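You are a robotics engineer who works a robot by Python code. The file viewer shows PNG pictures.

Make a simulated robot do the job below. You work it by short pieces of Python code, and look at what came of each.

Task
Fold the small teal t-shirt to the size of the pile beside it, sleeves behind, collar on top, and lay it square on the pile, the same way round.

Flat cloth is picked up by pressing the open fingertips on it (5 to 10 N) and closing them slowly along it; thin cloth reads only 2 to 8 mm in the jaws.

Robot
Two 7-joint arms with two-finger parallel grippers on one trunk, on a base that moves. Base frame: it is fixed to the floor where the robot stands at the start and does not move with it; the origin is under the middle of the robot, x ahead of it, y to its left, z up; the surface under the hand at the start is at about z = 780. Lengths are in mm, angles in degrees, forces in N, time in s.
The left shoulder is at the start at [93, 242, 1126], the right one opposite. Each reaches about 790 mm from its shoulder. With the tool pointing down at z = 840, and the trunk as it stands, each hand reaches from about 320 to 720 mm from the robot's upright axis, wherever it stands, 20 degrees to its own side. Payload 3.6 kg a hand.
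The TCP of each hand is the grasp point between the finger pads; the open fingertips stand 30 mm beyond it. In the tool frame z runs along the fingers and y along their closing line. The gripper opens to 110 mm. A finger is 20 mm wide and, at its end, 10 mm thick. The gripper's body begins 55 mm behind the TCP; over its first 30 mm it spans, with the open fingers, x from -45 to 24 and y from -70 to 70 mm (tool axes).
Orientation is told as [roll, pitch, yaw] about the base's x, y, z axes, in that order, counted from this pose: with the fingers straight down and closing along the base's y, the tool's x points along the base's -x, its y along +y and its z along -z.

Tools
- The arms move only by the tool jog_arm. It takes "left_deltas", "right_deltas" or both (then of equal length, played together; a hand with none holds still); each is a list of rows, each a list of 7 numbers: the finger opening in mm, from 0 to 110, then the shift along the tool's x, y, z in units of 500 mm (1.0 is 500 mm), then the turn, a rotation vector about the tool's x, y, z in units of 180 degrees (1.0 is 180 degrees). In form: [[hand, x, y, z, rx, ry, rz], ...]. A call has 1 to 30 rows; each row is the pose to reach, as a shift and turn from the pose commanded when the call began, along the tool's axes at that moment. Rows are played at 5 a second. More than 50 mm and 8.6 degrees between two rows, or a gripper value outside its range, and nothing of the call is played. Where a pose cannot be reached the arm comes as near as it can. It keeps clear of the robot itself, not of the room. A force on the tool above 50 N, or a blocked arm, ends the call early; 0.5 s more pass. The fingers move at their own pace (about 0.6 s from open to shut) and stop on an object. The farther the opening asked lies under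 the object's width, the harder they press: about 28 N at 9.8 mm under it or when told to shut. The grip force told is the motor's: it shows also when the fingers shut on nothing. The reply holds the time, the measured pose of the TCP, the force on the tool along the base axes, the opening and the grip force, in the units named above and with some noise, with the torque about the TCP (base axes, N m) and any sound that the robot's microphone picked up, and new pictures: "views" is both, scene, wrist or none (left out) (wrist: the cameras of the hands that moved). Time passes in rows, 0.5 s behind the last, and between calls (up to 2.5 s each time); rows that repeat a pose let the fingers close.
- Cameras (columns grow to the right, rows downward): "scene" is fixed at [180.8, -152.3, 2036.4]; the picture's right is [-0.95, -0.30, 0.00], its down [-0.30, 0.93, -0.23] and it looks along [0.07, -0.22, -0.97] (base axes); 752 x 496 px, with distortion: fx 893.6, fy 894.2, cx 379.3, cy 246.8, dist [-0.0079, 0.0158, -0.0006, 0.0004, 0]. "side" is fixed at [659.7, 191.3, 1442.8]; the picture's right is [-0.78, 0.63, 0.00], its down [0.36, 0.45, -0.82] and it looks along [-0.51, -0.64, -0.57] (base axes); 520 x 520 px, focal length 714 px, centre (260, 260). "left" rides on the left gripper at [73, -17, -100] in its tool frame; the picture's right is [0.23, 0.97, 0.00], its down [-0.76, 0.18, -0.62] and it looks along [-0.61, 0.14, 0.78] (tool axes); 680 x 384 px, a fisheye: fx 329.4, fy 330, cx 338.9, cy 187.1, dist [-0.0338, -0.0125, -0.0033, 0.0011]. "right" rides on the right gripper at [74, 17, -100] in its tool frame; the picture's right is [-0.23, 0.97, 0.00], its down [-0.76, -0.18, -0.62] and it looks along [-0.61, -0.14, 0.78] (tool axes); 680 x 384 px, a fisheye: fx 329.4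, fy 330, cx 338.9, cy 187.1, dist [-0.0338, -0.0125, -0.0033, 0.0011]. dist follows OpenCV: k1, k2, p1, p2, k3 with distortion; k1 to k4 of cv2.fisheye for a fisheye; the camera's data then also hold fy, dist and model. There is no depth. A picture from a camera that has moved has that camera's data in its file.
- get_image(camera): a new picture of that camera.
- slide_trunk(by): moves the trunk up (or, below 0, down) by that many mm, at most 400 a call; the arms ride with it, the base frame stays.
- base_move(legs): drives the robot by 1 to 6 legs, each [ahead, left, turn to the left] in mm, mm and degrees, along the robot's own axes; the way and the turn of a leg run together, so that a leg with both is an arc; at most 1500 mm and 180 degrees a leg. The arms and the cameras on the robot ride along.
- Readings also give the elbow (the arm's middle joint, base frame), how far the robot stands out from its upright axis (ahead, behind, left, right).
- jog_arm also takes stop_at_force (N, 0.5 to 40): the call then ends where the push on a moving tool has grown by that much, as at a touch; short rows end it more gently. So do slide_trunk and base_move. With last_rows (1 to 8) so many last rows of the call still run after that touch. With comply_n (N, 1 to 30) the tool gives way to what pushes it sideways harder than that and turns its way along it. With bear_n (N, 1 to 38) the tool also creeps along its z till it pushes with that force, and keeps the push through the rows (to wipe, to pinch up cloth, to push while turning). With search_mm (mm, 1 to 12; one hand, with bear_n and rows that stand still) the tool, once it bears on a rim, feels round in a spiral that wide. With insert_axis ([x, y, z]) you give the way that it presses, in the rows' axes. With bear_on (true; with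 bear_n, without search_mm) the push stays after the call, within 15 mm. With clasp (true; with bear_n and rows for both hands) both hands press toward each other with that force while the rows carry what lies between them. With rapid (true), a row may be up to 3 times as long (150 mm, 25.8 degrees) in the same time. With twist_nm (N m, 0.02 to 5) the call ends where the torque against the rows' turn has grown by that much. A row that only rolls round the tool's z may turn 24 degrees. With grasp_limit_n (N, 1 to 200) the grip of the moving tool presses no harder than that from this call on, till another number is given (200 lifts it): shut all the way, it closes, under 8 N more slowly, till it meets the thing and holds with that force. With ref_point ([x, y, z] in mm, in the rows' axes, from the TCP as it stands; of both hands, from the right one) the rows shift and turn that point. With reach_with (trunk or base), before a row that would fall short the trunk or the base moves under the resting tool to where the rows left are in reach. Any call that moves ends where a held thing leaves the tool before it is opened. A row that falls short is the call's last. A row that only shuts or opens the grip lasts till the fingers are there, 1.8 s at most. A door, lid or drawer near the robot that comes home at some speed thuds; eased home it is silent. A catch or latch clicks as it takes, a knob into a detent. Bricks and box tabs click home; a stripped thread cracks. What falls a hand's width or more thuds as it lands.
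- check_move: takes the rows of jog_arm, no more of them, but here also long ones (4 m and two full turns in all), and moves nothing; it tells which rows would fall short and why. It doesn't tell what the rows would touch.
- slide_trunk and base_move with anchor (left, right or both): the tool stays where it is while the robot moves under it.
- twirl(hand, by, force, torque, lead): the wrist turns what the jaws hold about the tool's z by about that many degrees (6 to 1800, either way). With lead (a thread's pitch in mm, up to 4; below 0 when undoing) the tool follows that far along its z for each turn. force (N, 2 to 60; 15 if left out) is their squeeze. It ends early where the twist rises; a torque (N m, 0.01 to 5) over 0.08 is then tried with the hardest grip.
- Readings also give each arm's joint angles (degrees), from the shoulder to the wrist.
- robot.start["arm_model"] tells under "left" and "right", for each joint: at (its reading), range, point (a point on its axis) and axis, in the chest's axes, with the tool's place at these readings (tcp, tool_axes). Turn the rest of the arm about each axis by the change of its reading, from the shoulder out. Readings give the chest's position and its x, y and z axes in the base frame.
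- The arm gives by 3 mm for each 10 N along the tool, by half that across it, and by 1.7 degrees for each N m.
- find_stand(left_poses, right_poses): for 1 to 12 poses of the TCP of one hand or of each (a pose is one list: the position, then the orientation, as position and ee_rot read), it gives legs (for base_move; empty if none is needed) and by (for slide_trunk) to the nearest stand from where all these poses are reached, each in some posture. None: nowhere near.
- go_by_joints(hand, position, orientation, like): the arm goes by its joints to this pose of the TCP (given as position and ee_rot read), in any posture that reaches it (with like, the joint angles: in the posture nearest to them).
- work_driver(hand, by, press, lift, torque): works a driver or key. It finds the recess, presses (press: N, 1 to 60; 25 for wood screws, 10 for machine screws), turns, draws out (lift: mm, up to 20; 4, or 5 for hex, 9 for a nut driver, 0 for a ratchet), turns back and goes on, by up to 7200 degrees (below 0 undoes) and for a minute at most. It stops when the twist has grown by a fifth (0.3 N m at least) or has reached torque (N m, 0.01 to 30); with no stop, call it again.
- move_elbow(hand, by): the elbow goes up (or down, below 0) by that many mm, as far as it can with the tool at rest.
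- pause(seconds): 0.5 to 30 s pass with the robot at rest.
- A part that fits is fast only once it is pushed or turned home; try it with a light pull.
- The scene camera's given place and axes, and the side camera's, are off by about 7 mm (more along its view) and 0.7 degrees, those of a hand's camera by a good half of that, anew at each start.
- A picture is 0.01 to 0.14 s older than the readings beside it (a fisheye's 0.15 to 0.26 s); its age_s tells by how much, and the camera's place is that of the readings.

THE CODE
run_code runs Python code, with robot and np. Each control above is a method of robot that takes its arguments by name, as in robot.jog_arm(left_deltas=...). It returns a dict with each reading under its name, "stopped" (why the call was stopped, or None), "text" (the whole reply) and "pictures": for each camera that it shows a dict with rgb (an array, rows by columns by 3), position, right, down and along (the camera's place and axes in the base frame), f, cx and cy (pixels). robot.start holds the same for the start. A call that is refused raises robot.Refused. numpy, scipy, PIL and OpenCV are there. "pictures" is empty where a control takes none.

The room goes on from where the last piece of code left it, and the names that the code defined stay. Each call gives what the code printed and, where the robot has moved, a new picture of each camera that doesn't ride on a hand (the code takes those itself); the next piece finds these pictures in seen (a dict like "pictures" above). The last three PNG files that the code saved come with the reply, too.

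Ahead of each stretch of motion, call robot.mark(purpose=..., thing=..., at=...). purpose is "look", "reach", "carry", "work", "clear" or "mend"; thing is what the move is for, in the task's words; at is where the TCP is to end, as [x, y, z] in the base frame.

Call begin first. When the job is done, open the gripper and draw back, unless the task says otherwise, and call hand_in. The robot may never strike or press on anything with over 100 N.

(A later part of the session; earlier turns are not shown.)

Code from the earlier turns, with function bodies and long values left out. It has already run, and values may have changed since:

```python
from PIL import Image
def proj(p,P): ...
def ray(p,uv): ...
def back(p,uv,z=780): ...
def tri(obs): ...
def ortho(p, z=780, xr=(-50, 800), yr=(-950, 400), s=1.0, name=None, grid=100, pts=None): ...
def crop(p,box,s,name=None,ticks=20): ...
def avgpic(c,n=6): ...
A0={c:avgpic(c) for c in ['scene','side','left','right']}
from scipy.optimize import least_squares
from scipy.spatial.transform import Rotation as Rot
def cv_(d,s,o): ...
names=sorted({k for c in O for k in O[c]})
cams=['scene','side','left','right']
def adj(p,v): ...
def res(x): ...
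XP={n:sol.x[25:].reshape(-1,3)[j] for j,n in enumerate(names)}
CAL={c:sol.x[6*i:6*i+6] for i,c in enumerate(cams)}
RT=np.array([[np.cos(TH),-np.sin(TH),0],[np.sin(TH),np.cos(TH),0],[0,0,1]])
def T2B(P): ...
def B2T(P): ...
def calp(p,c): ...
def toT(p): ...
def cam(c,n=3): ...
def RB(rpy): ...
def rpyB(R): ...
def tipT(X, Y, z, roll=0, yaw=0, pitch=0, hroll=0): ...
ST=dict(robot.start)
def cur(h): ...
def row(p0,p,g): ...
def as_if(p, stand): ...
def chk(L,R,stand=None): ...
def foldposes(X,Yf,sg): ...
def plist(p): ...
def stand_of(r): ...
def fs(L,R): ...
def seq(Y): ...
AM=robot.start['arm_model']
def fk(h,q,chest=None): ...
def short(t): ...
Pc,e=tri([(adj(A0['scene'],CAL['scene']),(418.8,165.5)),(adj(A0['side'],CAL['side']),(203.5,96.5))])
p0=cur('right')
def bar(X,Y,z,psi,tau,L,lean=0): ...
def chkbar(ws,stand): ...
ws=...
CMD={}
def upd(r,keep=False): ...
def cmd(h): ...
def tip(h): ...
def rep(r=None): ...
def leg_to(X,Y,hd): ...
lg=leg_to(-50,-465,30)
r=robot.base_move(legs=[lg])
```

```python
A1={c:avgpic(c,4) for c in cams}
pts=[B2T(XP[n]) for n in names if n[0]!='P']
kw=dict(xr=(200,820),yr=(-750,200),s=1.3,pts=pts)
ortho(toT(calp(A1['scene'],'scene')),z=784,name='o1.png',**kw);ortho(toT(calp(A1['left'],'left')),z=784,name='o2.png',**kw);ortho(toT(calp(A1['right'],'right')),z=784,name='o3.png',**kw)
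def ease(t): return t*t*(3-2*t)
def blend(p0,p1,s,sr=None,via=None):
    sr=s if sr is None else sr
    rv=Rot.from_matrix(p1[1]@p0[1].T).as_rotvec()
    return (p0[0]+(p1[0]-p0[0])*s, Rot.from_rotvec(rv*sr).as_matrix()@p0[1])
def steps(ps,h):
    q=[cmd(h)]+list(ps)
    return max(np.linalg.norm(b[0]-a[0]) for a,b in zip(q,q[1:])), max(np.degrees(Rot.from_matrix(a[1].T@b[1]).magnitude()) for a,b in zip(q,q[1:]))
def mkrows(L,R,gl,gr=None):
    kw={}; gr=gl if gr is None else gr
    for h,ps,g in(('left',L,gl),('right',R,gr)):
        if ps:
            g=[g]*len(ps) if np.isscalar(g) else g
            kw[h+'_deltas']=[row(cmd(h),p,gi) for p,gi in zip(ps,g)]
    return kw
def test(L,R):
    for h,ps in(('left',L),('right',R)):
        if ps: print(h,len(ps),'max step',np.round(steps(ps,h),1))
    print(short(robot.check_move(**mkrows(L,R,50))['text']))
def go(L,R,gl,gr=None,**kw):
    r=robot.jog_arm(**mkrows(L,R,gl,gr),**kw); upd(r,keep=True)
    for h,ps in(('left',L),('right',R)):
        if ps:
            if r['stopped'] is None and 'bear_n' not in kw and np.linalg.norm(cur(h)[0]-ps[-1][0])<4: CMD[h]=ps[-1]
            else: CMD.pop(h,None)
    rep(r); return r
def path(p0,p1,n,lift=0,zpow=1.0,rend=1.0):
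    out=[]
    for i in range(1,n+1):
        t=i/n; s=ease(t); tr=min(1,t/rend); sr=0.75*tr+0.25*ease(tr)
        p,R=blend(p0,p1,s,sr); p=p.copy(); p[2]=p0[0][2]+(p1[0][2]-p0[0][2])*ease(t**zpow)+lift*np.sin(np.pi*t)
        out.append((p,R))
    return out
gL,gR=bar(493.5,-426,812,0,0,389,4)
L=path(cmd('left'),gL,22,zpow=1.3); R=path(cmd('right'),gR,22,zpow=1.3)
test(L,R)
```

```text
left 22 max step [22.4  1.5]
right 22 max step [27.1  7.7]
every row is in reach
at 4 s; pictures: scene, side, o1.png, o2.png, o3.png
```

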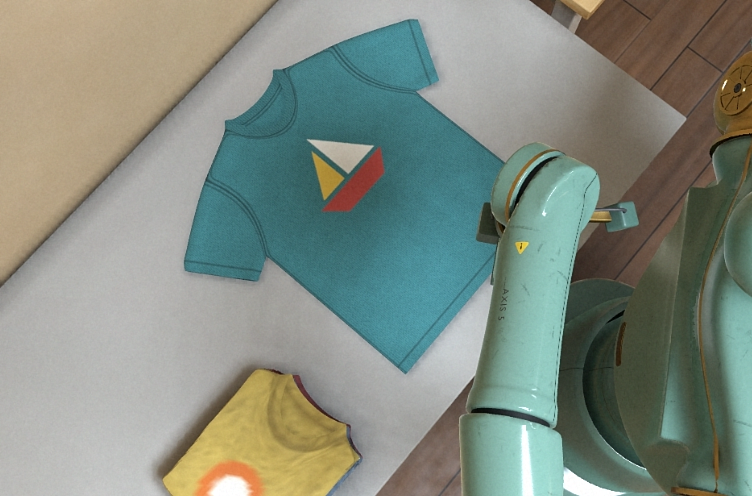

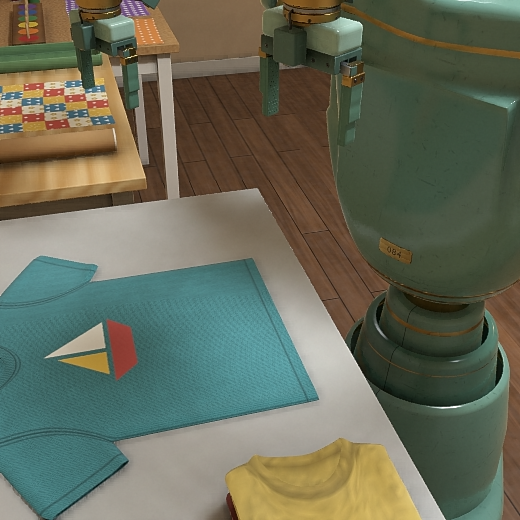

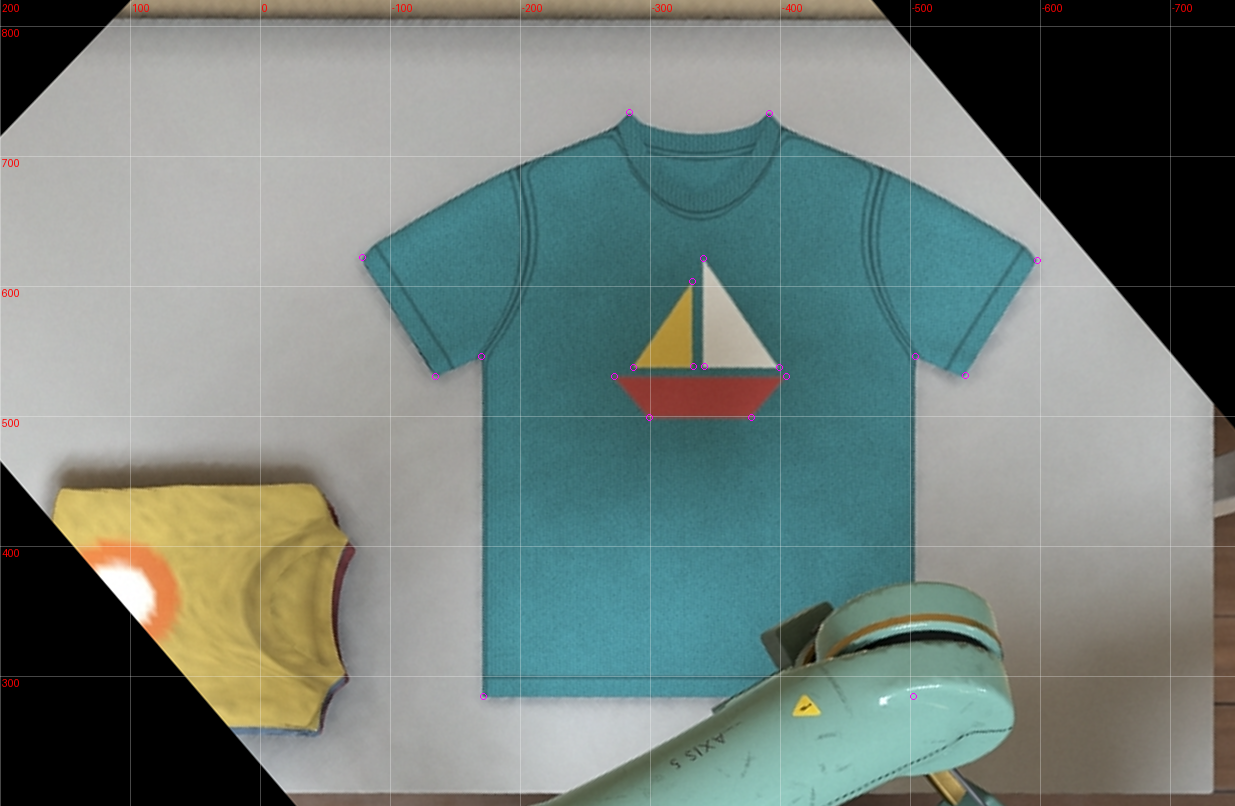

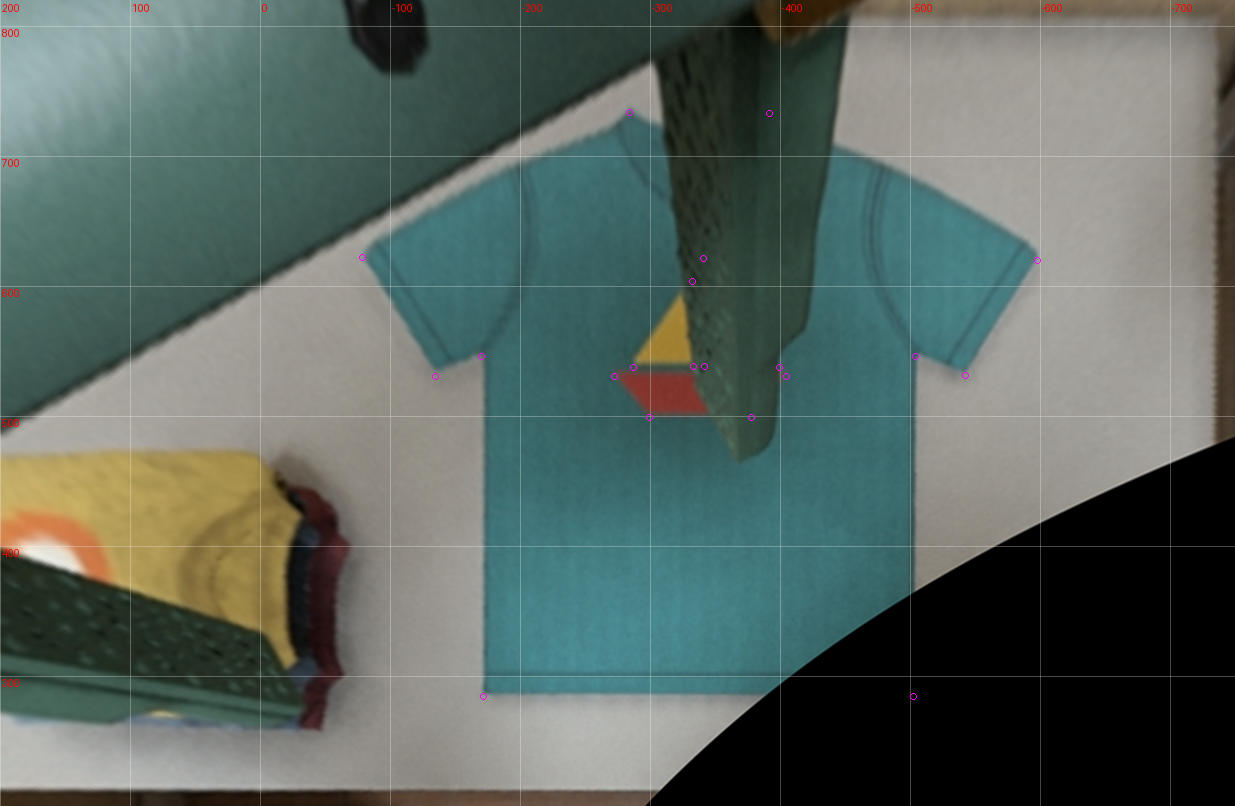

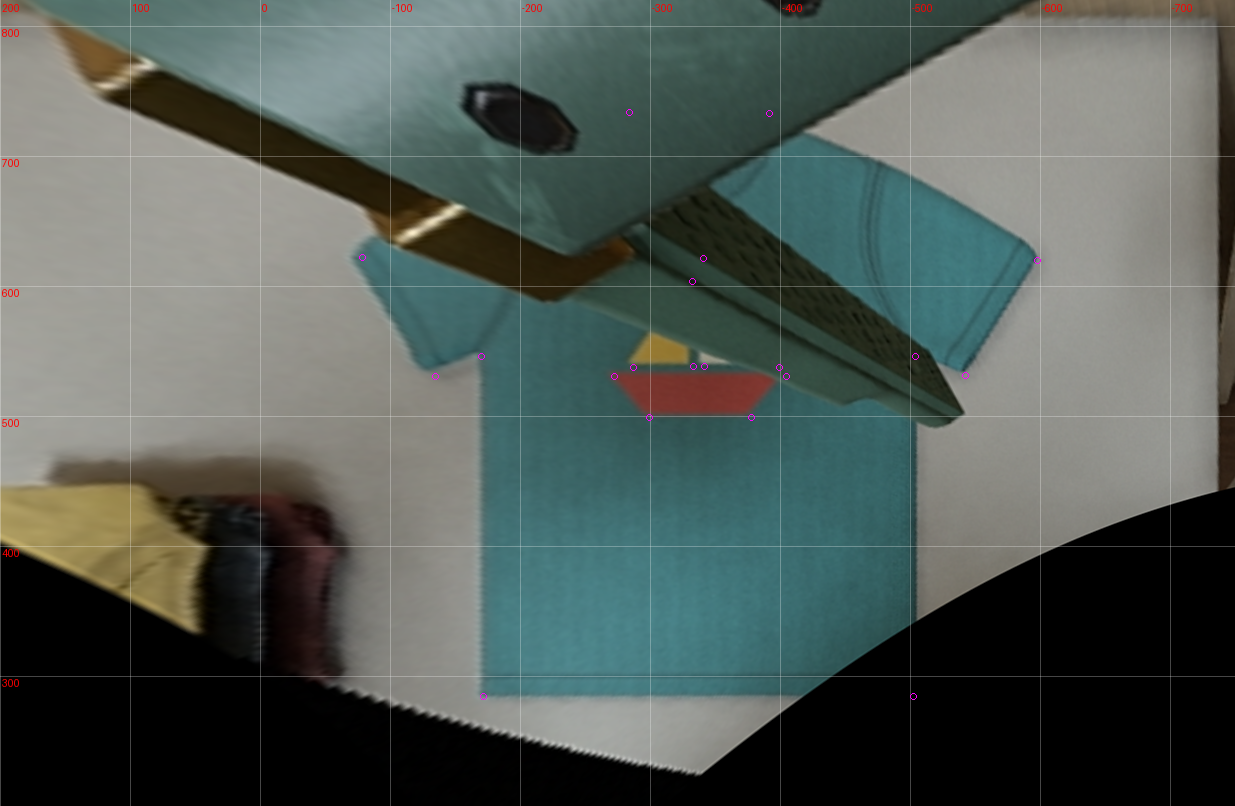

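```python
gL,gR=bar(494.5,-427,808,0,0,389,4)
L=path(cmd('left'),gL,22,zpow=1.3); R=path(cmd('right'),gR,22,zpow=1.3)
g=list(np.linspace(106,48,12))+[48]*10
robot.mark(purpose='reach',thing='teal t-shirt',at=[float(v) for v in gL[0]])
r=go(L,R,g)
def wrists(name='w.png',s=1.5,n=2):
    ps={c:avgpic(c,n) for c in('left','right')}
    im=np.vstack([ps['left']['rgb'],ps['right']['rgb']])
    Image.fromarray(im).resize((int(im.shape[1]*s),int(im.shape[0]*s)),Image.BICUBIC).save(name); return ps
W=wrists()
ortho(toT(calp(W['left'],'left')),z=784,xr=(230,430),yr=(-560,-300),s=3,grid=20,name='o1.png',pts=pts+[tip('left')]);ortho(toT(calp(W['right'],'right')),z=784,xr=(580,820),yr=(-560,-300),s=3,grid=20,name='o2.png',pts=pts+[tip('right')]);
```

```text
stopped: None
left tipT [ 297.7 -421.1  831. ] rpyT [0.1 0.2 3.4] F [ 0.1 -0.4  0.1] gap 48.0 gf 0.0 q [109.2, -16.1, -108.9, 95.3, 119.0, -81.3, 105.8]
right tipT [ 672.6 -447.1  830.2] rpyT [ -0.9   3.7 159.2] F [-0.3  0.2  0.1] gap 48.0 gf 0.1 q [-66.3, 146.5, 47.4, 62.5, 134.6, -73.3, -88.6]
stand [ -46.4 -466.1] 30.0 chest [-154.6, -400.3, 1129.4] t 8.9
at 9 s; pictures: scene, side, w.png, o1.png, o2.png
```

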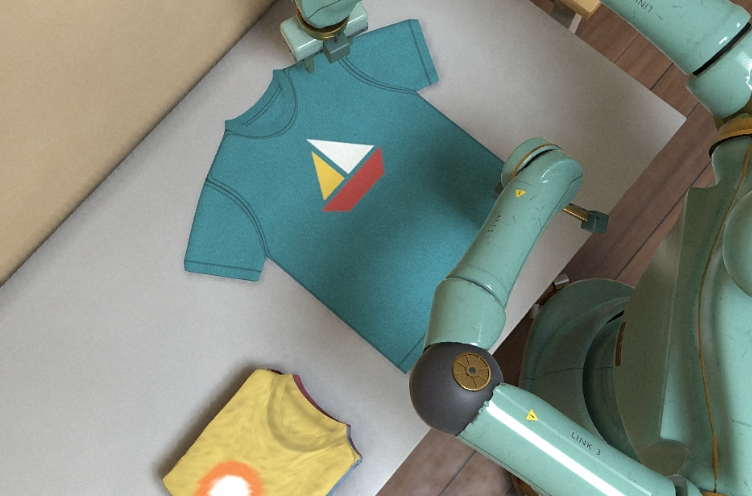

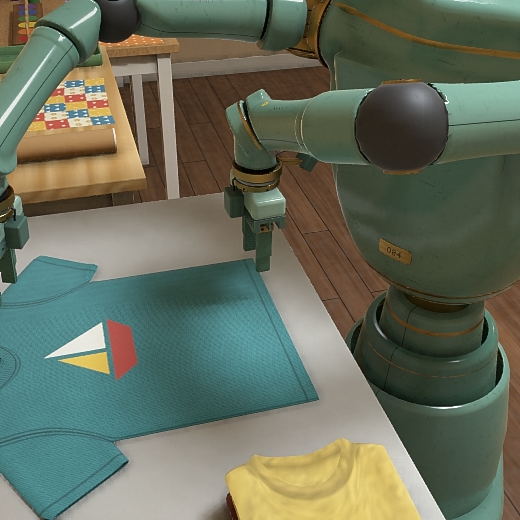

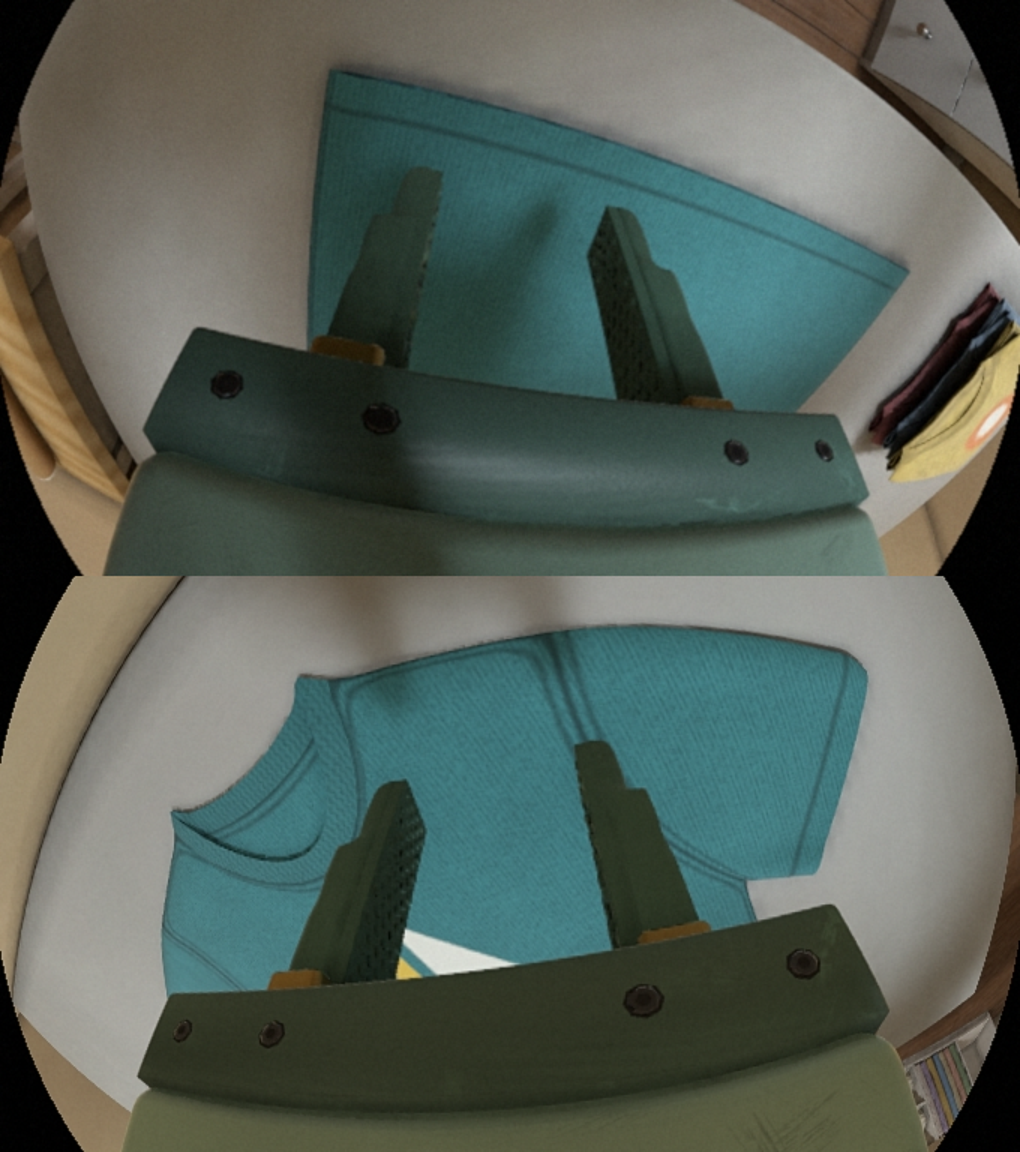

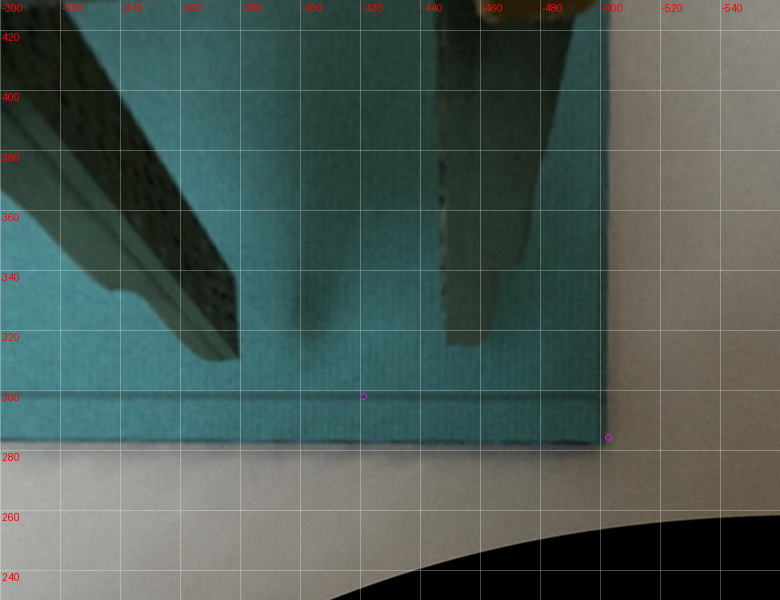

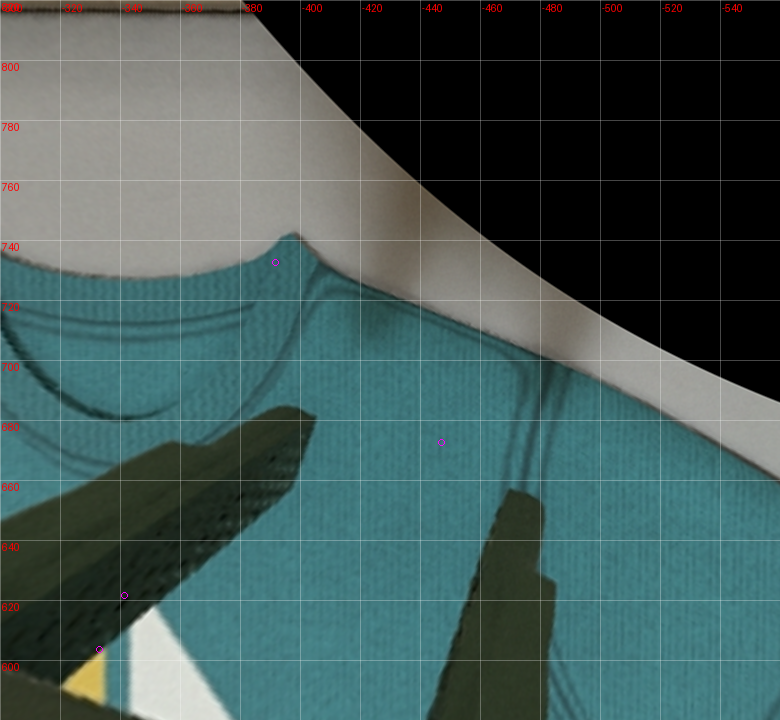

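```python
print(r['text'])
def fkc(h,q):
    m=AM[h]; M=np.eye(3); t=np.zeros(3); pts=[]
    for i in range(7):
        a=np.array(m['axis'][i]); a=a/np.linalg.norm(a); p=np.array(m['point'][i])
        pts.append(M@p+t); Ri=Rot.from_rotvec(a*np.radians(q[i]-m['at'][i])).as_matrix()
        t=t+M@(p-Ri@p); M=M@Ri
    return M@np.array(m['tcp'])+t, M@np.array(m['tool_axes']).T, np.array(pts)
def swivel(pts,h):
    S,E,Wr=pts[1],pts[3],pts[5]; n=(Wr-S)/np.linalg.norm(Wr-S)
    up=np.array([-0.204,0,0.979]); up=up-n*(up@n); up/=np.linalg.norm(up); out=np.cross(up,n)*(1 if h=='left' else -1)
    e=E-S; return np.degrees(np.arctan2(e@up,e@out))
def ik(h,pose,sw,q0):
    C=np.array(ST['chest axes']).T; c=np.array(ST['chest position'])
    P=C.T@(pose[0]-c); R=C.T@pose[1]
    def f(q):
        p,Rr,pts=fkc(h,q); return np.r_[p-P,300*Rot.from_matrix(Rr@R.T).as_rotvec(),(swivel(pts,h)-sw)*1.0]
    s=least_squares(f,np.array(q0,float),max_nfev=40); return s.x,np.sqrt(2*s.cost)
def scan(h,pose,sws,q0=None):
    q=ST[h+'_joint angles'] if q0 is None else q0; rg=np.array(AM[h]['range'])
    for sw in sws:
        q,e=ik(h,pose,sw,q); print(sw,np.round(q),'margin',round(min((q-rg[:,0]).min(),(rg[:,1]-q).min())),'err',round(e,1))
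    return q
for h in('left','right'): print(h,swivel(fkc(h,ST[h+'_joint angles'])[2],h))
tg=bar(494.5,-427,783,0,0,389,4)
scan('right',tg[1],[50,40,30,20,10,0,-10,-20,-30]); scan('right',tg[1],[60,70,80,90])
scan('left',tg[0],[30,20,10,0,40,50])
```

```text
time_s: 8.9
left_position: [108.7, -504.2, 861.0]
left_ee_rot: [0.1, 0.2, -19.7]
left_force: [-0.1, -0.4, 0.1]
left_torque: [0.07, -0.01, 0.01]
left_finger_gap: 48.0
left_gripper_force: 0.0
left_joint angles: [109.2, -16.1, -108.9, 95.3, 119.0, -81.3, 105.8]
left_elbow: [138.1, -235.1, 1153.9]
right_position: [441.5, -674.1, 860.1]
right_ee_rot: [-0.9, 3.7, 136.1]
right_force: [-0.2, 0.3, 0.1]
right_torque: [-0.05, -0.03, 0.01]
right_finger_gap: 48.0
right_gripper_force: 0.1
right_joint angles: [-66.3, 146.5, 47.4, 62.5, 134.6, -73.3, -88.6]
right_elbow: [178.8, -758.8, 1162.9]
right hand out of reach, approached as far as the arm can: row 19 (row 19: joint 1, 2 at its end (1 is at the shoulder); short by 10.0 mm and 3.0 degrees)
left joints allow a turn about the tool's z of: [310.0, -80.0]
right joints allow a turn about the tool's z of: [260.0, -80.0]
trunk travel left (down, up): [-243.0, 520.0]
robot x, y, heading: [-225.5, -410.5, 6.9]
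stands out: [690.0, 300.0, 310.0, 470.0]
chest position: [-154.6, -400.3, 1129.4]
chest axes: [[0.972, 0.1156, -0.2044], [-0.1181, 0.993, 0.0001], [0.203, 0.024, 0.9789]]
left 20.067678767470042
right 36.35297435104924
50 [ -73.  157.   37.   47.  148.  -66. -121.] margin -10 err 0.0
40 [ -75.  154.   47.   47.  139.  -70. -117.] margin -9 err 0.0
30 [ -79.  152.   58.   47.  131.  -75. -113.] margin -13 err 0.0
20 [ -83.  150.   69.   47.  123.  -80. -110.] margin -17 err 0.0
10 [ -87.  149.   81.   47.  116.  -85. -108.] margin -21 err 0.0
0 [ -92.  149.   92.   47.  109.  -91. -106.] margin -26 err 0.0
-10 [ -96.  149.  104.   47.  102.  -96. -105.] margin -30 err 0.0
-20 [-100.  151.  115.   47.   95. -101. -104.] margin -34 err 0.0
-30 [-104.  153.  126.   47.   89. -106. -104.] margin -38 err 0.0
60 [ -70.  160.   27.   47.  158.  -63. -126.] margin -13 err 0.0
70 [ -69.  164.   17.   47.  169.  -60. -131.] margin -17 err 0.0
80 [ -68.  168.    8.   47.  181.  -58. -137.] margin -21 err 0.0
90 [ -68.  171.   -2.   47.  193.  -58. -142.] margin -29 err 0.0
30 [ 110.  -22. -119.   91.  117.  -68.   97.] margin 1 err 0.0
20 [ 104.  -19. -114.   91.  113.  -77.  101.] margin 4 err 0.0
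10 [  97.  -16. -109.   91.  110.  -86.  104.] margin 7 err 0.0
0 [  90.  -14. -104.   91.  107.  -96.  107.] margin 9 err 0.0
40 [ 117.  -26. -124.   91.  123.  -59.   92.] margin -3 err 0.0
50 [ 123.  -30. -128.   91.  129.  -51.   86.] margin -7 err 0.0
at 9 s; pictures: none, as the robot has not moved
```

```python
def best(h,pose,q0,sws=(-20,-5,10,25,40,55)):
    rg=np.array(AM[h]['range']); out=[]; q=np.array(q0,float)
    for sw in sws:
        q,e=ik(h,pose,sw,q)
        qq=(q+180)%360-180
        out.append((round(min((qq-rg[:,0]).min(),(rg[:,1]-qq).min())) if e<2 else -99,sw,np.round(qq)))
    return out
SA=(-46.4,-466.1,30); SB=(-40,-385,0)
keys=[('pick',SA,(494.5,-427,783,0,0,389,4)),('lift',SA,(560,-350,1110,-60,25,393)),('top',SB,(700,-385,1110,-90,35,393)),('land1',SB,(375,-385,797,-90,35,393)),('pick2',SB,(526,-385,783,-90,0,393)),('top2',SB,(350,-385,945,-90,0,393)),('land2',SB,(500,-385,797,-90,-35,393))]
for h,i,q0s in(('right',1,[(100,30,-100,50,110,-90,-100),(100,30,-100,50,-20,90,30)]),('left',0,[(100,0,-100,90,110,-90,100),(100,0,-100,90,-20,90,-100)])):
    for q0 in q0s:
        print(h,q0)
        for nm,st,w in keys:
            o=best(h,as_if(bar(*w)[i],st),q0); b=max(o,key=lambda v:v[0]); print('  ',nm,[v[0] for v in o],b[1],b[2])
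```

```text
right (100, 30, -100, 50, 110, -90, -100)
   pick [45, 45, 45, 31, 14, -1] -20 [  80.   29.  -65.   47.   95. -101. -104.]
   lift [40, 38, 19, 0, -15, -28] -20 [ 111.   61.  -68.   89.  124. -121.  -22.]
   top [45, 47, 46, 32, 16, 2] -5 [116.  24. -83.  59. 103. -94. -26.]
   land1 [2, 2, 2, 2, -2, -11] -20 [  45.   54.  -69.  142.   51. -109.   22.]
   pick2 [51, 57, 44, 27, 11, -3] -5 [  85.   34.  -86.   81.  107. -100.  -11.]
   top2 [14, 14, 14, 14, 6, -6] -20 [  81.   48.  -58.  130.  148. -145.   46.]
   land2 [12, 15, 6, -4, -15, -5] -5 [  86.    9.  -86.   28.  149. -143.  -14.]
right (100, 30, -100, 50, -20, 90, 30)
   pick [17, 33, 45, 31, 14, -1] 10 [  93.   31.  -99.   47. -114.   85.   22.]
   lift [25, 38, 19, 0, -15, -28] -5 [ 132.   62.  -98.   89. -121.  105.   84.]
   top [13, 30, 46, 32, 16, 2] 10 [ 124.   23.  -99.   59. -118.   85.  103.]
   land1 [-69, -45, -23, -7, -1, -13] 40 [-62. 148.  31. 142.  45. -83.  67.]
   pick2 [13, 30, 44, 27, 11, -3] 10 [  96.   33. -103.   81. -118.   86.  114.]
   top2 [14, 14, 14, 14, 6, -6] -20 [  81.   48.  -58.  130. -148.  145.  111.]
   land2 [-1, 21, 26, 26, 16, 1] 10 [  90.    9. -101.   28. -124.  136.   58.]
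left (100, 0, -100, 90, 110, -90, 100)
   pick [11, 9, 7, 3, -3, -9] -20 [  76.  -12.  -92.   91.  103. -115.  111.]
   lift [21, 29, 30, 30, 27, 18] 10 [ 125.    7.  -88.   77.  124. -112.   16.]
   top [45, 47, 46, 32, 16, 2] -5 [116.  24. -83.  59. 103. -95. -25.]
   land1 [2, 2, 2, 2, -2, -11] -20 [  46.   53.  -70.  142.   51. -110.   24.]
   pick2 [51, 56, 43, 27, 11, -3] -5 [  85.   33.  -86.   82.  107. -100.  -11.]
   top2 [14, 14, 14, 14, 6, -6] -20 [  82.   47.  -58.  130.  148. -145.   47.]
   land2 [12, 15, 6, -4, -15, -5] -5 [  86.    9.  -86.   29.  149. -143.  -13.]
left (100, 0, -100, 90, -20, 90, -100)
   pick [11, 9, 7, 3, -3, -9] -20 [  76.  -12.  -92.   91. -153.  115. -145.]
   lift [21, 29, 30, 30, 27, 18] 10 [ 125.    7.  -88.   77.  124. -112.   16.]
   top [45, 47, 46, 32, 16, 2] -5 [116.  24. -83.  59. 103. -95. -25.]
   land1 [2, -2, -7, -11, -13, -13] -20 [ 46.  53. -70. 142. 160. 110. 132.]
   pick2 [-61, -61, -61, -61, -61, -61] -20 [ 78.  21. 110. -59.  32. 106.  91.]
   top2 [13, 13, 13, 14, 6, -6] 25 [ 140.   46. -125.  130.  -97.   83.  140.]
   land2 [12, 15, 6, -4, -15, -5] -5 [  86.    9.  -86.   29.  149. -143.  -13.]
at 9 s; pictures: none, as the robot has not moved
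```

```python
def simflip(qa,qb):
    P=[]
    for t in np.linspace(0,1,21):
        p,Rr,pts_=fk('right',qa+(qb-qa)*t)
        P.append(np.r_[B2T(p+30*Rr[:,2]),B2T(p+Rr@np.array([102,16,-110]))[0],B2T(pts_[3])])
    return np.array(P)
q0=np.array(ST['right_joint angles'])
for P1,sw1,P2,sw2 in [((672.6,-447,830,159),36,(620,-480,900,170),10),((600,-600,920,150),20,(620,-500,900,160),10),((560,-680,930,150),10,(600,-560,900,160),10),((540,-720,940,150),10,(600,-560,900,160),10),((560,-680,930,150),10,(560,-680,930,150),10)]:
    qa,e=ik('right',tipT(*P1[:3],yaw=P1[3]),sw1,q0); qb,e2=ik('right',tipT(*P2[:3],yaw=P2[3]),sw2,(95,35,-100,60,115,-85,-100))
    P=simflip(qa,qb); print(P1,P2,np.round(qa),np.round(qb),round(e,1),round(e2,1)); print(np.round(P[::4]))
```

```text
(672.6, -447, 830, 159) (620, -480, 900, 170) [-69. 148.  49.  56. 141. -78. -92.] [ 111.   51. -105.   82.  128.  -99.  -79.] 0.0 0.0
[[ 673. -447.  830.  762.  464. -619. 1153.]
 [ 735. -732.  995.  763.  410. -755. 1250.]
 [ 646. -897.  955.  662.  336. -865. 1216.]
 [ 597. -820.  824.  642.  332. -885. 1115.]
 [ 603. -619.  803.  698.  399. -814. 1073.]
 [ 620. -480.  900.  718.  452. -714. 1153.]]
(600, -600, 920, 150) (620, -500, 900, 160) [-40. 115.  41.  95. 132. -91. -72.] [ 112.   54. -106.   84.  127.  -99.  -71.] 0.0 0.0
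[[ 600. -600.  920.  680.  402. -802. 1202.]
 [ 602. -715.  920.  659.  349. -865. 1185.]
 [ 581. -726.  865.  638.  332. -885. 1124.]
 [ 574. -645.  823.  652.  362. -855. 1073.]
 [ 584. -546.  834.  684.  414. -793. 1079.]
 [ 620. -500.  900.  710.  447. -730. 1154.]]
(560, -680, 930, 150) (600, -560, 900, 160) [  -6.  100.   14.  105.  130. -101.  -72.] [ 117.   64. -111.   94.  126.  -99.  -73.] 0.0 0.0
[[ 560. -680.  930.  640.  344. -871. 1177.]
 [ 554. -694.  899.  633.  330. -886. 1141.]
 [ 551. -663.  868.  637.  341. -877. 1105.]
 [ 555. -612.  854.  651.  370. -851. 1089.]
 [ 570. -569.  864.  671.  403. -816. 1107.]
 [ 600. -560.  900.  690.  422. -785. 1157.]]
(540, -720, 940, 150) (600, -560, 900, 160) [  34.  102.  -25.  108.  131. -102.  -76.] [ 117.   64. -111.   94.  126.  -99.  -73.] 0.0 0.0
[[ 540. -720.  940.  620.  309. -893. 1183.]
 [ 541. -698.  904.  626.  320. -893. 1142.]
 [ 547. -657.  878.  639.  344. -876. 1114.]
 [ 557. -612.  868.  656.  374. -849. 1106.]
 [ 574. -576.  875.  673.  403. -816. 1121.]
 [ 600. -560.  900.  690.  422. -785. 1157.]]
(560, -680, 930, 150) (560, -680, 930, 150) [  -6.  100.   14.  105.  130. -101.  -72.] [  -6.  100.   14.  105.  130. -101.  -72.] 0.0 0.0
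[[ 560. -680.  930.  640.  344. -871. 1177.]
 [ 560. -680.  930.  640.  344. -871. 1177.]
 [ 560. -680.  930.  640.  344. -871. 1177.]
 [ 560. -680.  930.  640.  344. -871. 1177.]
 [ 560. -680.  930.  640.  344. -871. 1177.]
 [ 560. -680.  930.  640.  344. -871. 1177.]]
at 9 s; pictures: none, as the robot has not moved
```

```python
P1=tipT(565,-660,950,yaw=155)
R=path(cmd('right'),P1,9,zpow=0.75); test(None,R)
robot.mark(purpose='mend',thing='right arm posture for the teal t-shirt',at=[float(v) for v in P1[0]])
r=go(None,R,48)
P2=tipT(600,-560,915,yaw=165)
qb,e2=ik('right',P2,10,(115,60,-110,90,125,-98,-75)); print(np.round(qb),e2)
P=simflip(np.array(ST['right_joint angles']),qb); print(np.round(P[::4]))
if P[:,2].min()>840 and P[:,3].max()<760:
    robot.mark(purpose='mend',thing='right arm posture for the teal t-shirt',at=[float(v) for v in P2[0]])
    r=robot.go_by_joints(hand='right',position=[float(v) for v in P2[0]],orientation=[float(v) for v in rpyB(P2[1])],like=[float(v) for v in qb]); upd(r); rep(r)
```

```text
right 9 max step [43.   0.7]
every row is in reach
stopped: None
left tipT [ 297.5 -421.3  831. ] rpyT [0.1 0.2 3.4] F [ 0.1 -0.3  0. ] gap 48.0 gf 0.0 q [109.2, -16.1, -108.9, 95.3, 119.0, -81.3, 105.8]
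right tipT [ 565.9 -659.6  950.2] rpyT [ -0.3   0.3 155.4] F [-0.3 -0.  -0.1] gap 48.0 gf 0.0 q [-17.5, 102.2, 28.9, 103.9, 132.7, -104.3, -73.2]
stand [ -46.4 -466.1] 30.0 chest [-154.9, -400.6, 1129.4] t 11.1
[ 120.   64. -113.   93.  128. -100.  -77.] 1.888758424929066e-13
[[ 565. -660.  950.  651.  355. -860. 1183.]
 [ 560. -693.  922.  642.  332. -884. 1150.]
 [ 554. -671.  886.  643.  338. -881. 1110.]
 [ 556. -615.  867.  657.  367. -854. 1090.]
 [ 569. -567.  876.  676.  402. -816. 1108.]
 [ 600. -560.  915.  694.  420. -785. 1165.]]
stopped: None
left tipT [ 297.7 -421.2  830.9] rpyT [0.1 0.2 3.4] F [0.1 0.  0.1] gap 48.0 gf 0.1 q [109.4, -16.2, -109.2, 95.2, 119.1, -80.9, 105.6]
right tipT [ 600.3 -560.1  915.5] rpyT [  0.   -0.4 164.8] F [-0.4  0.  -0.1] gap 48.0 gf 0.2 q [117.4, 64.6, -109.2, 93.2, 128.5, -102.2, -76.0]
stand [ -46.4 -466.1] 30.0 chest [-154.7, -400.5, 1130.0] t 15.4
at 15 s; pictures: scene, side
```

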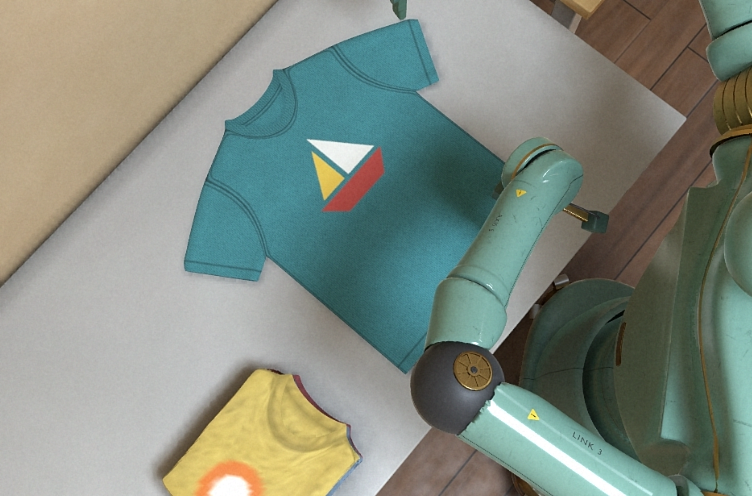

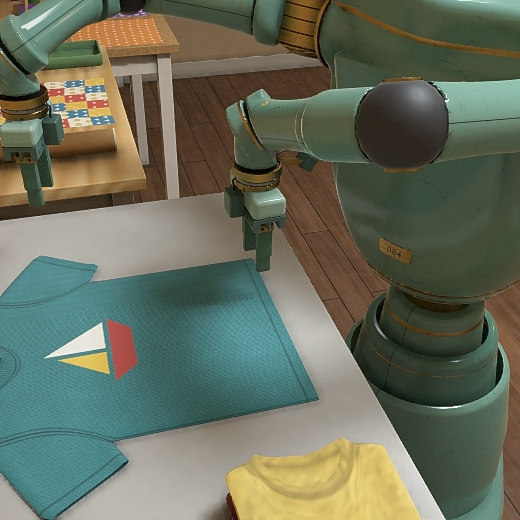

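```python
gL,gR=bar(495,-427,797,0,0,392,4)
L=path(cmd('left'),gL,8); R=path(cmd('right'),gR,8,zpow=1.2); test(L,R)
robot.mark(purpose='reach',thing='teal t-shirt',at=[float(v) for v in gR[0]])
r=go(L,R,48)
W=wrists()
def fingerpts(h,z=None):
    p,Rr=cur(h); g=ST[h+'_finger_gap']/2
    return [B2T(p+Rr@np.array([a,b,30])) for a in(-10,10) for b in(-g,g)]
ortho(toT(calp(W['left'],'left')),z=784,xr=(250,390),yr=(-530,-330),s=4,grid=20,name='o1.png',pts=pts+fingerpts('left'));ortho(toT(calp(W['right'],'right')),z=784,xr=(620,820),yr=(-530,-330),s=4,grid=20,name='o2.png',pts=pts+fingerpts('right'));
for h in('left','right'): print(h,np.round(proj(toT(calp(W[h],h)),np.array(fingerpts(h)))*1.5+[0,576*(h=='right')]))
```

```text
left 8 max step [6.3 0.5]
right 8 max step [37.7  2.2]
every row is in reach
stopped: None
left tipT [ 299.6 -427.1  797.3] rpyT [ 0.2 -0.1  0.2] F [ 0.1 -0.3  0.5] gap 48.0 gf 0.1 q [104.7, -18.2, -112.2, 92.2, 114.5, -79.2, 102.2]
right tipT [ 690.9 -426.9  796.6] rpyT [   0.     4.1 -179.9] F [-0.2  0.   0. ] gap 48.0 gf 0.1 q [94.7, 31.5, -100.6, 48.3, 117.1, -86.3, -107.5]
stand [ -46.4 -466.1] 30.0 chest [-154.8, -400.4, 1130.0] t 17.4
left [[444. 224.]
 [588. 252.]
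 [454. 168.]
 [608. 201.]]
right [[430. 839.]
 [578. 811.]
 [409. 787.]
 [568. 754.]]
at 17 s; pictures: scene, side, w.png, o1.png, o2.png
```

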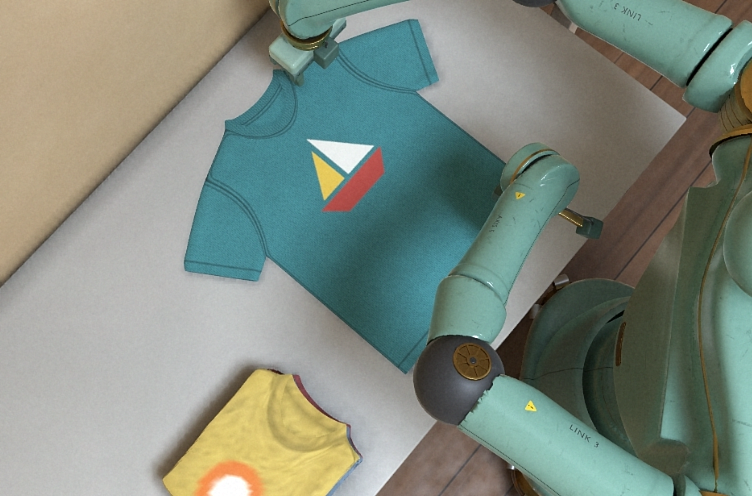

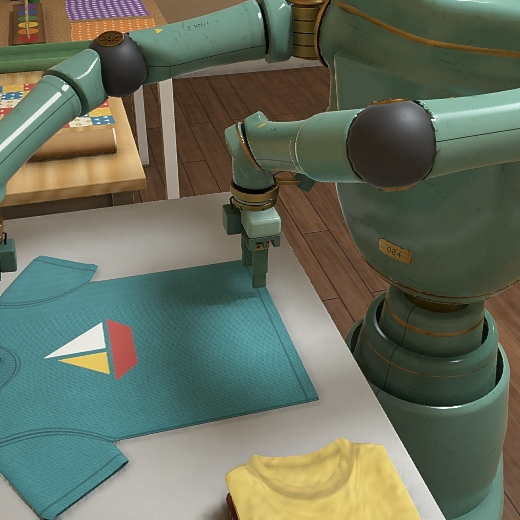

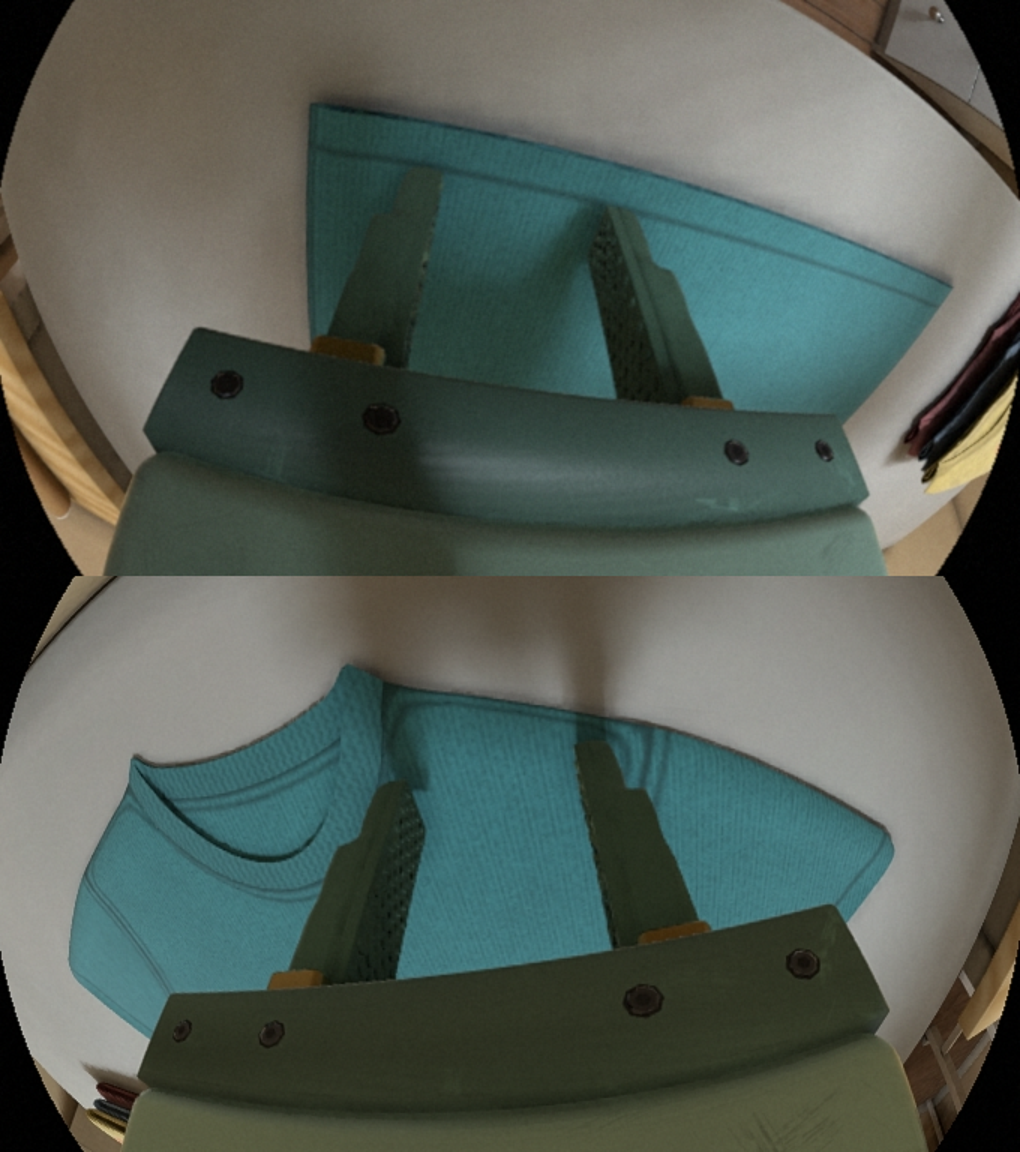

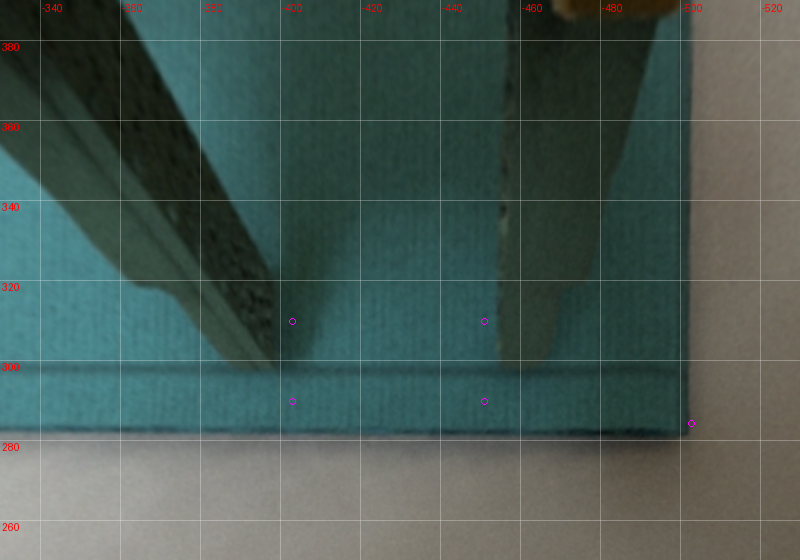

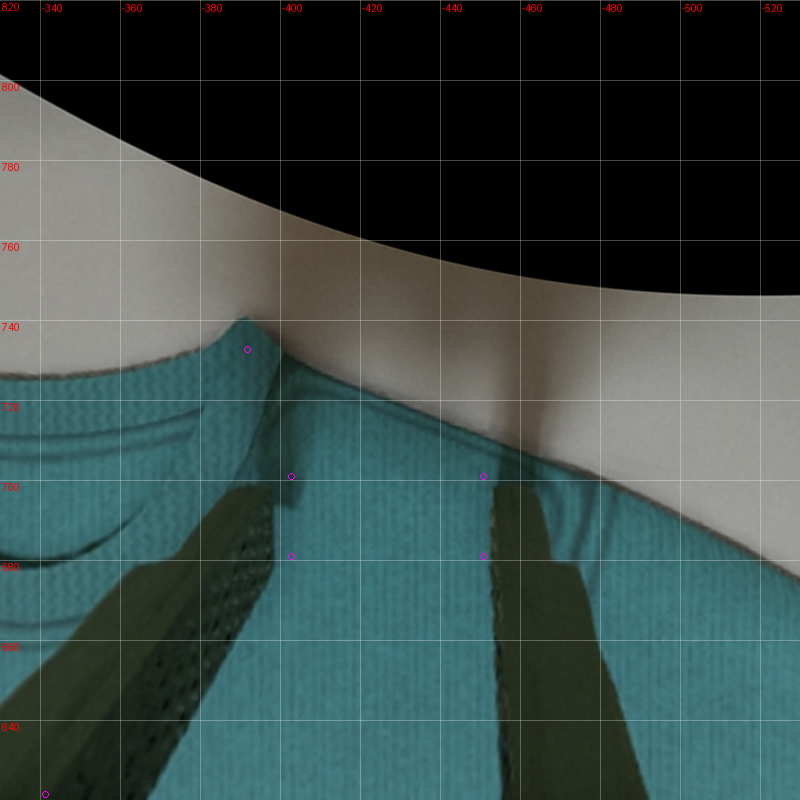

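```python
gL=bar(495,-425,790,0,0,395,4)[0]; gR=bar(495,-426,790,0,0,392,4)[1]
L=path(cmd('left'),gL,2)+[gL]*6; R=path(cmd('right'),gR,2)+[gR]*6
robot.mark(purpose='reach',thing='teal t-shirt',at=[float(v) for v in gR[0]-[0,0,8]])
r=go(L,R,48,bear_n=7); print(r['text'])
```

```text
stopped: None
left tipT [ 296.7 -424.8  778.9] rpyT [ 0.4 -0.1  0.1] F [-0.1  0.1  6.5] gap 48.0 gf 0.0 q [102.5, -18.4, -114.2, 91.4, 112.0, -77.8, 102.0]
right tipT [ 690.9 -425.9  783.1] rpyT [   0.     4.1 -180. ] F [-0.6 -1.   6.7] gap 48.0 gf 0.1 q [92.9, 30.2, -100.0, 45.8, 116.1, -84.8, -109.1]
stand [ -46.4 -466.1] 30.0 chest [-156.2, -399.8, 1130.1] t 19.2
time_s: 19.2
left_position: [106.1, -507.3, 808.9]
left_ee_rot: [0.4, -0.1, -23.0]
left_force: [-0.1, 0.1, 6.5]
left_mean force: [0.03, -0.28, 3.05]
left_torque: [0.14, -0.04, 0.0]
left_finger_gap: 48.0
left_gripper_force: 0.0
left_joint angles: [102.5, -18.4, -114.2, 91.4, 112.0, -77.8, 102.0]
left_elbow: [136.0, -247.1, 1118.0]
right_position: [466.4, -662.0, 813.0]
right_ee_rot: [0.0, 4.1, 156.9]
right_force: [-1.0, -0.7, 6.7]
right_mean force: [-1.12, -0.25, 5.83]
right_torque: [0.01, 0.05, 0.02]
right_finger_gap: 48.0
right_gripper_force: 0.1
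right_joint angles: [92.9, 30.2, -100.0, 45.8, 116.1, -84.8, -109.1]
right_elbow: [186.1, -736.0, 1078.0]
left joints allow a turn about the tool's z of: [280.0, -70.0]
right joints allow a turn about the tool's z of: [290.0, -60.0]
trunk travel left (down, up): [-243.0, 520.0]
robot x, y, heading: [-225.5, -410.5, 6.9]
stands out: [730.0, 300.0, 310.0, 440.0]
chest position: [-156.2, -399.8, 1130.1]
chest axes: [[0.9724, 0.1156, -0.2027], [-0.1181, 0.993, -0.0002], [0.2012, 0.0242, 0.9792]]
at 19 s; pictures: scene, side
```

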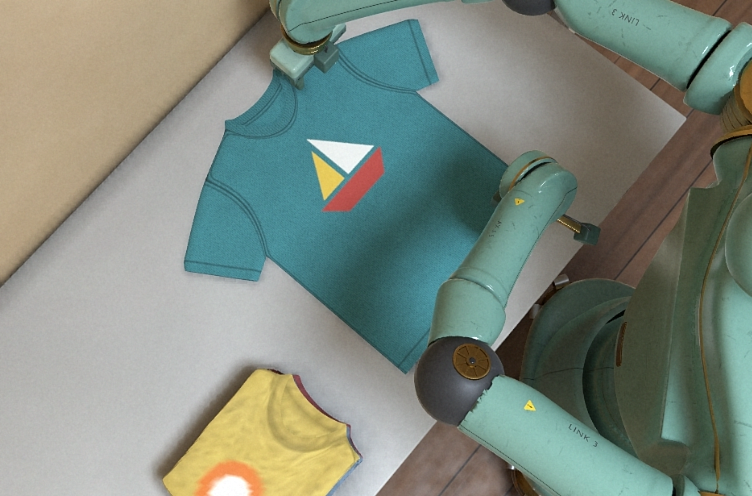

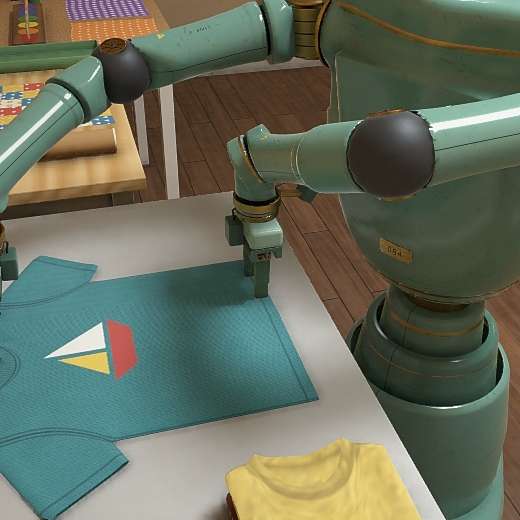

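```python
gs=[44,40,36,32,28,24,20,16,12,8,4,0,0,0]
robot.mark(purpose='work',thing='teal t-shirt',at=[float(v) for v in cur('right')[0]])
rows=[[g,0,0,0,0,0,0] for g in gs]
r=robot.jog_arm(left_deltas=rows,right_deltas=rows,bear_n=7); upd(r); rep(r)
W=wrists()
```

```text
stopped: None
left tipT [ 297.3 -425.2  778.9] rpyT [ 0.1 -0.2 -0.1] F [0.3 0.7 6.8] gap 4.7 gf 5.8 q [102.4, -18.2, -114.1, 91.5, 111.7, -77.6, 101.6]
right tipT [ 691.1 -425.3  783.3] rpyT [ -0.2   4.5 180. ] F [0.3 0.5 7.1] gap 4.0 gf 28.1 q [92.8, 30.6, -99.6, 46.6, 115.4, -84.5, -108.6]
stand [ -46.4 -466.1] 30.0 chest [-156.0, -399.7, 1130.0] t 34.8
at 35 s; pictures: scene, side, w.png
```

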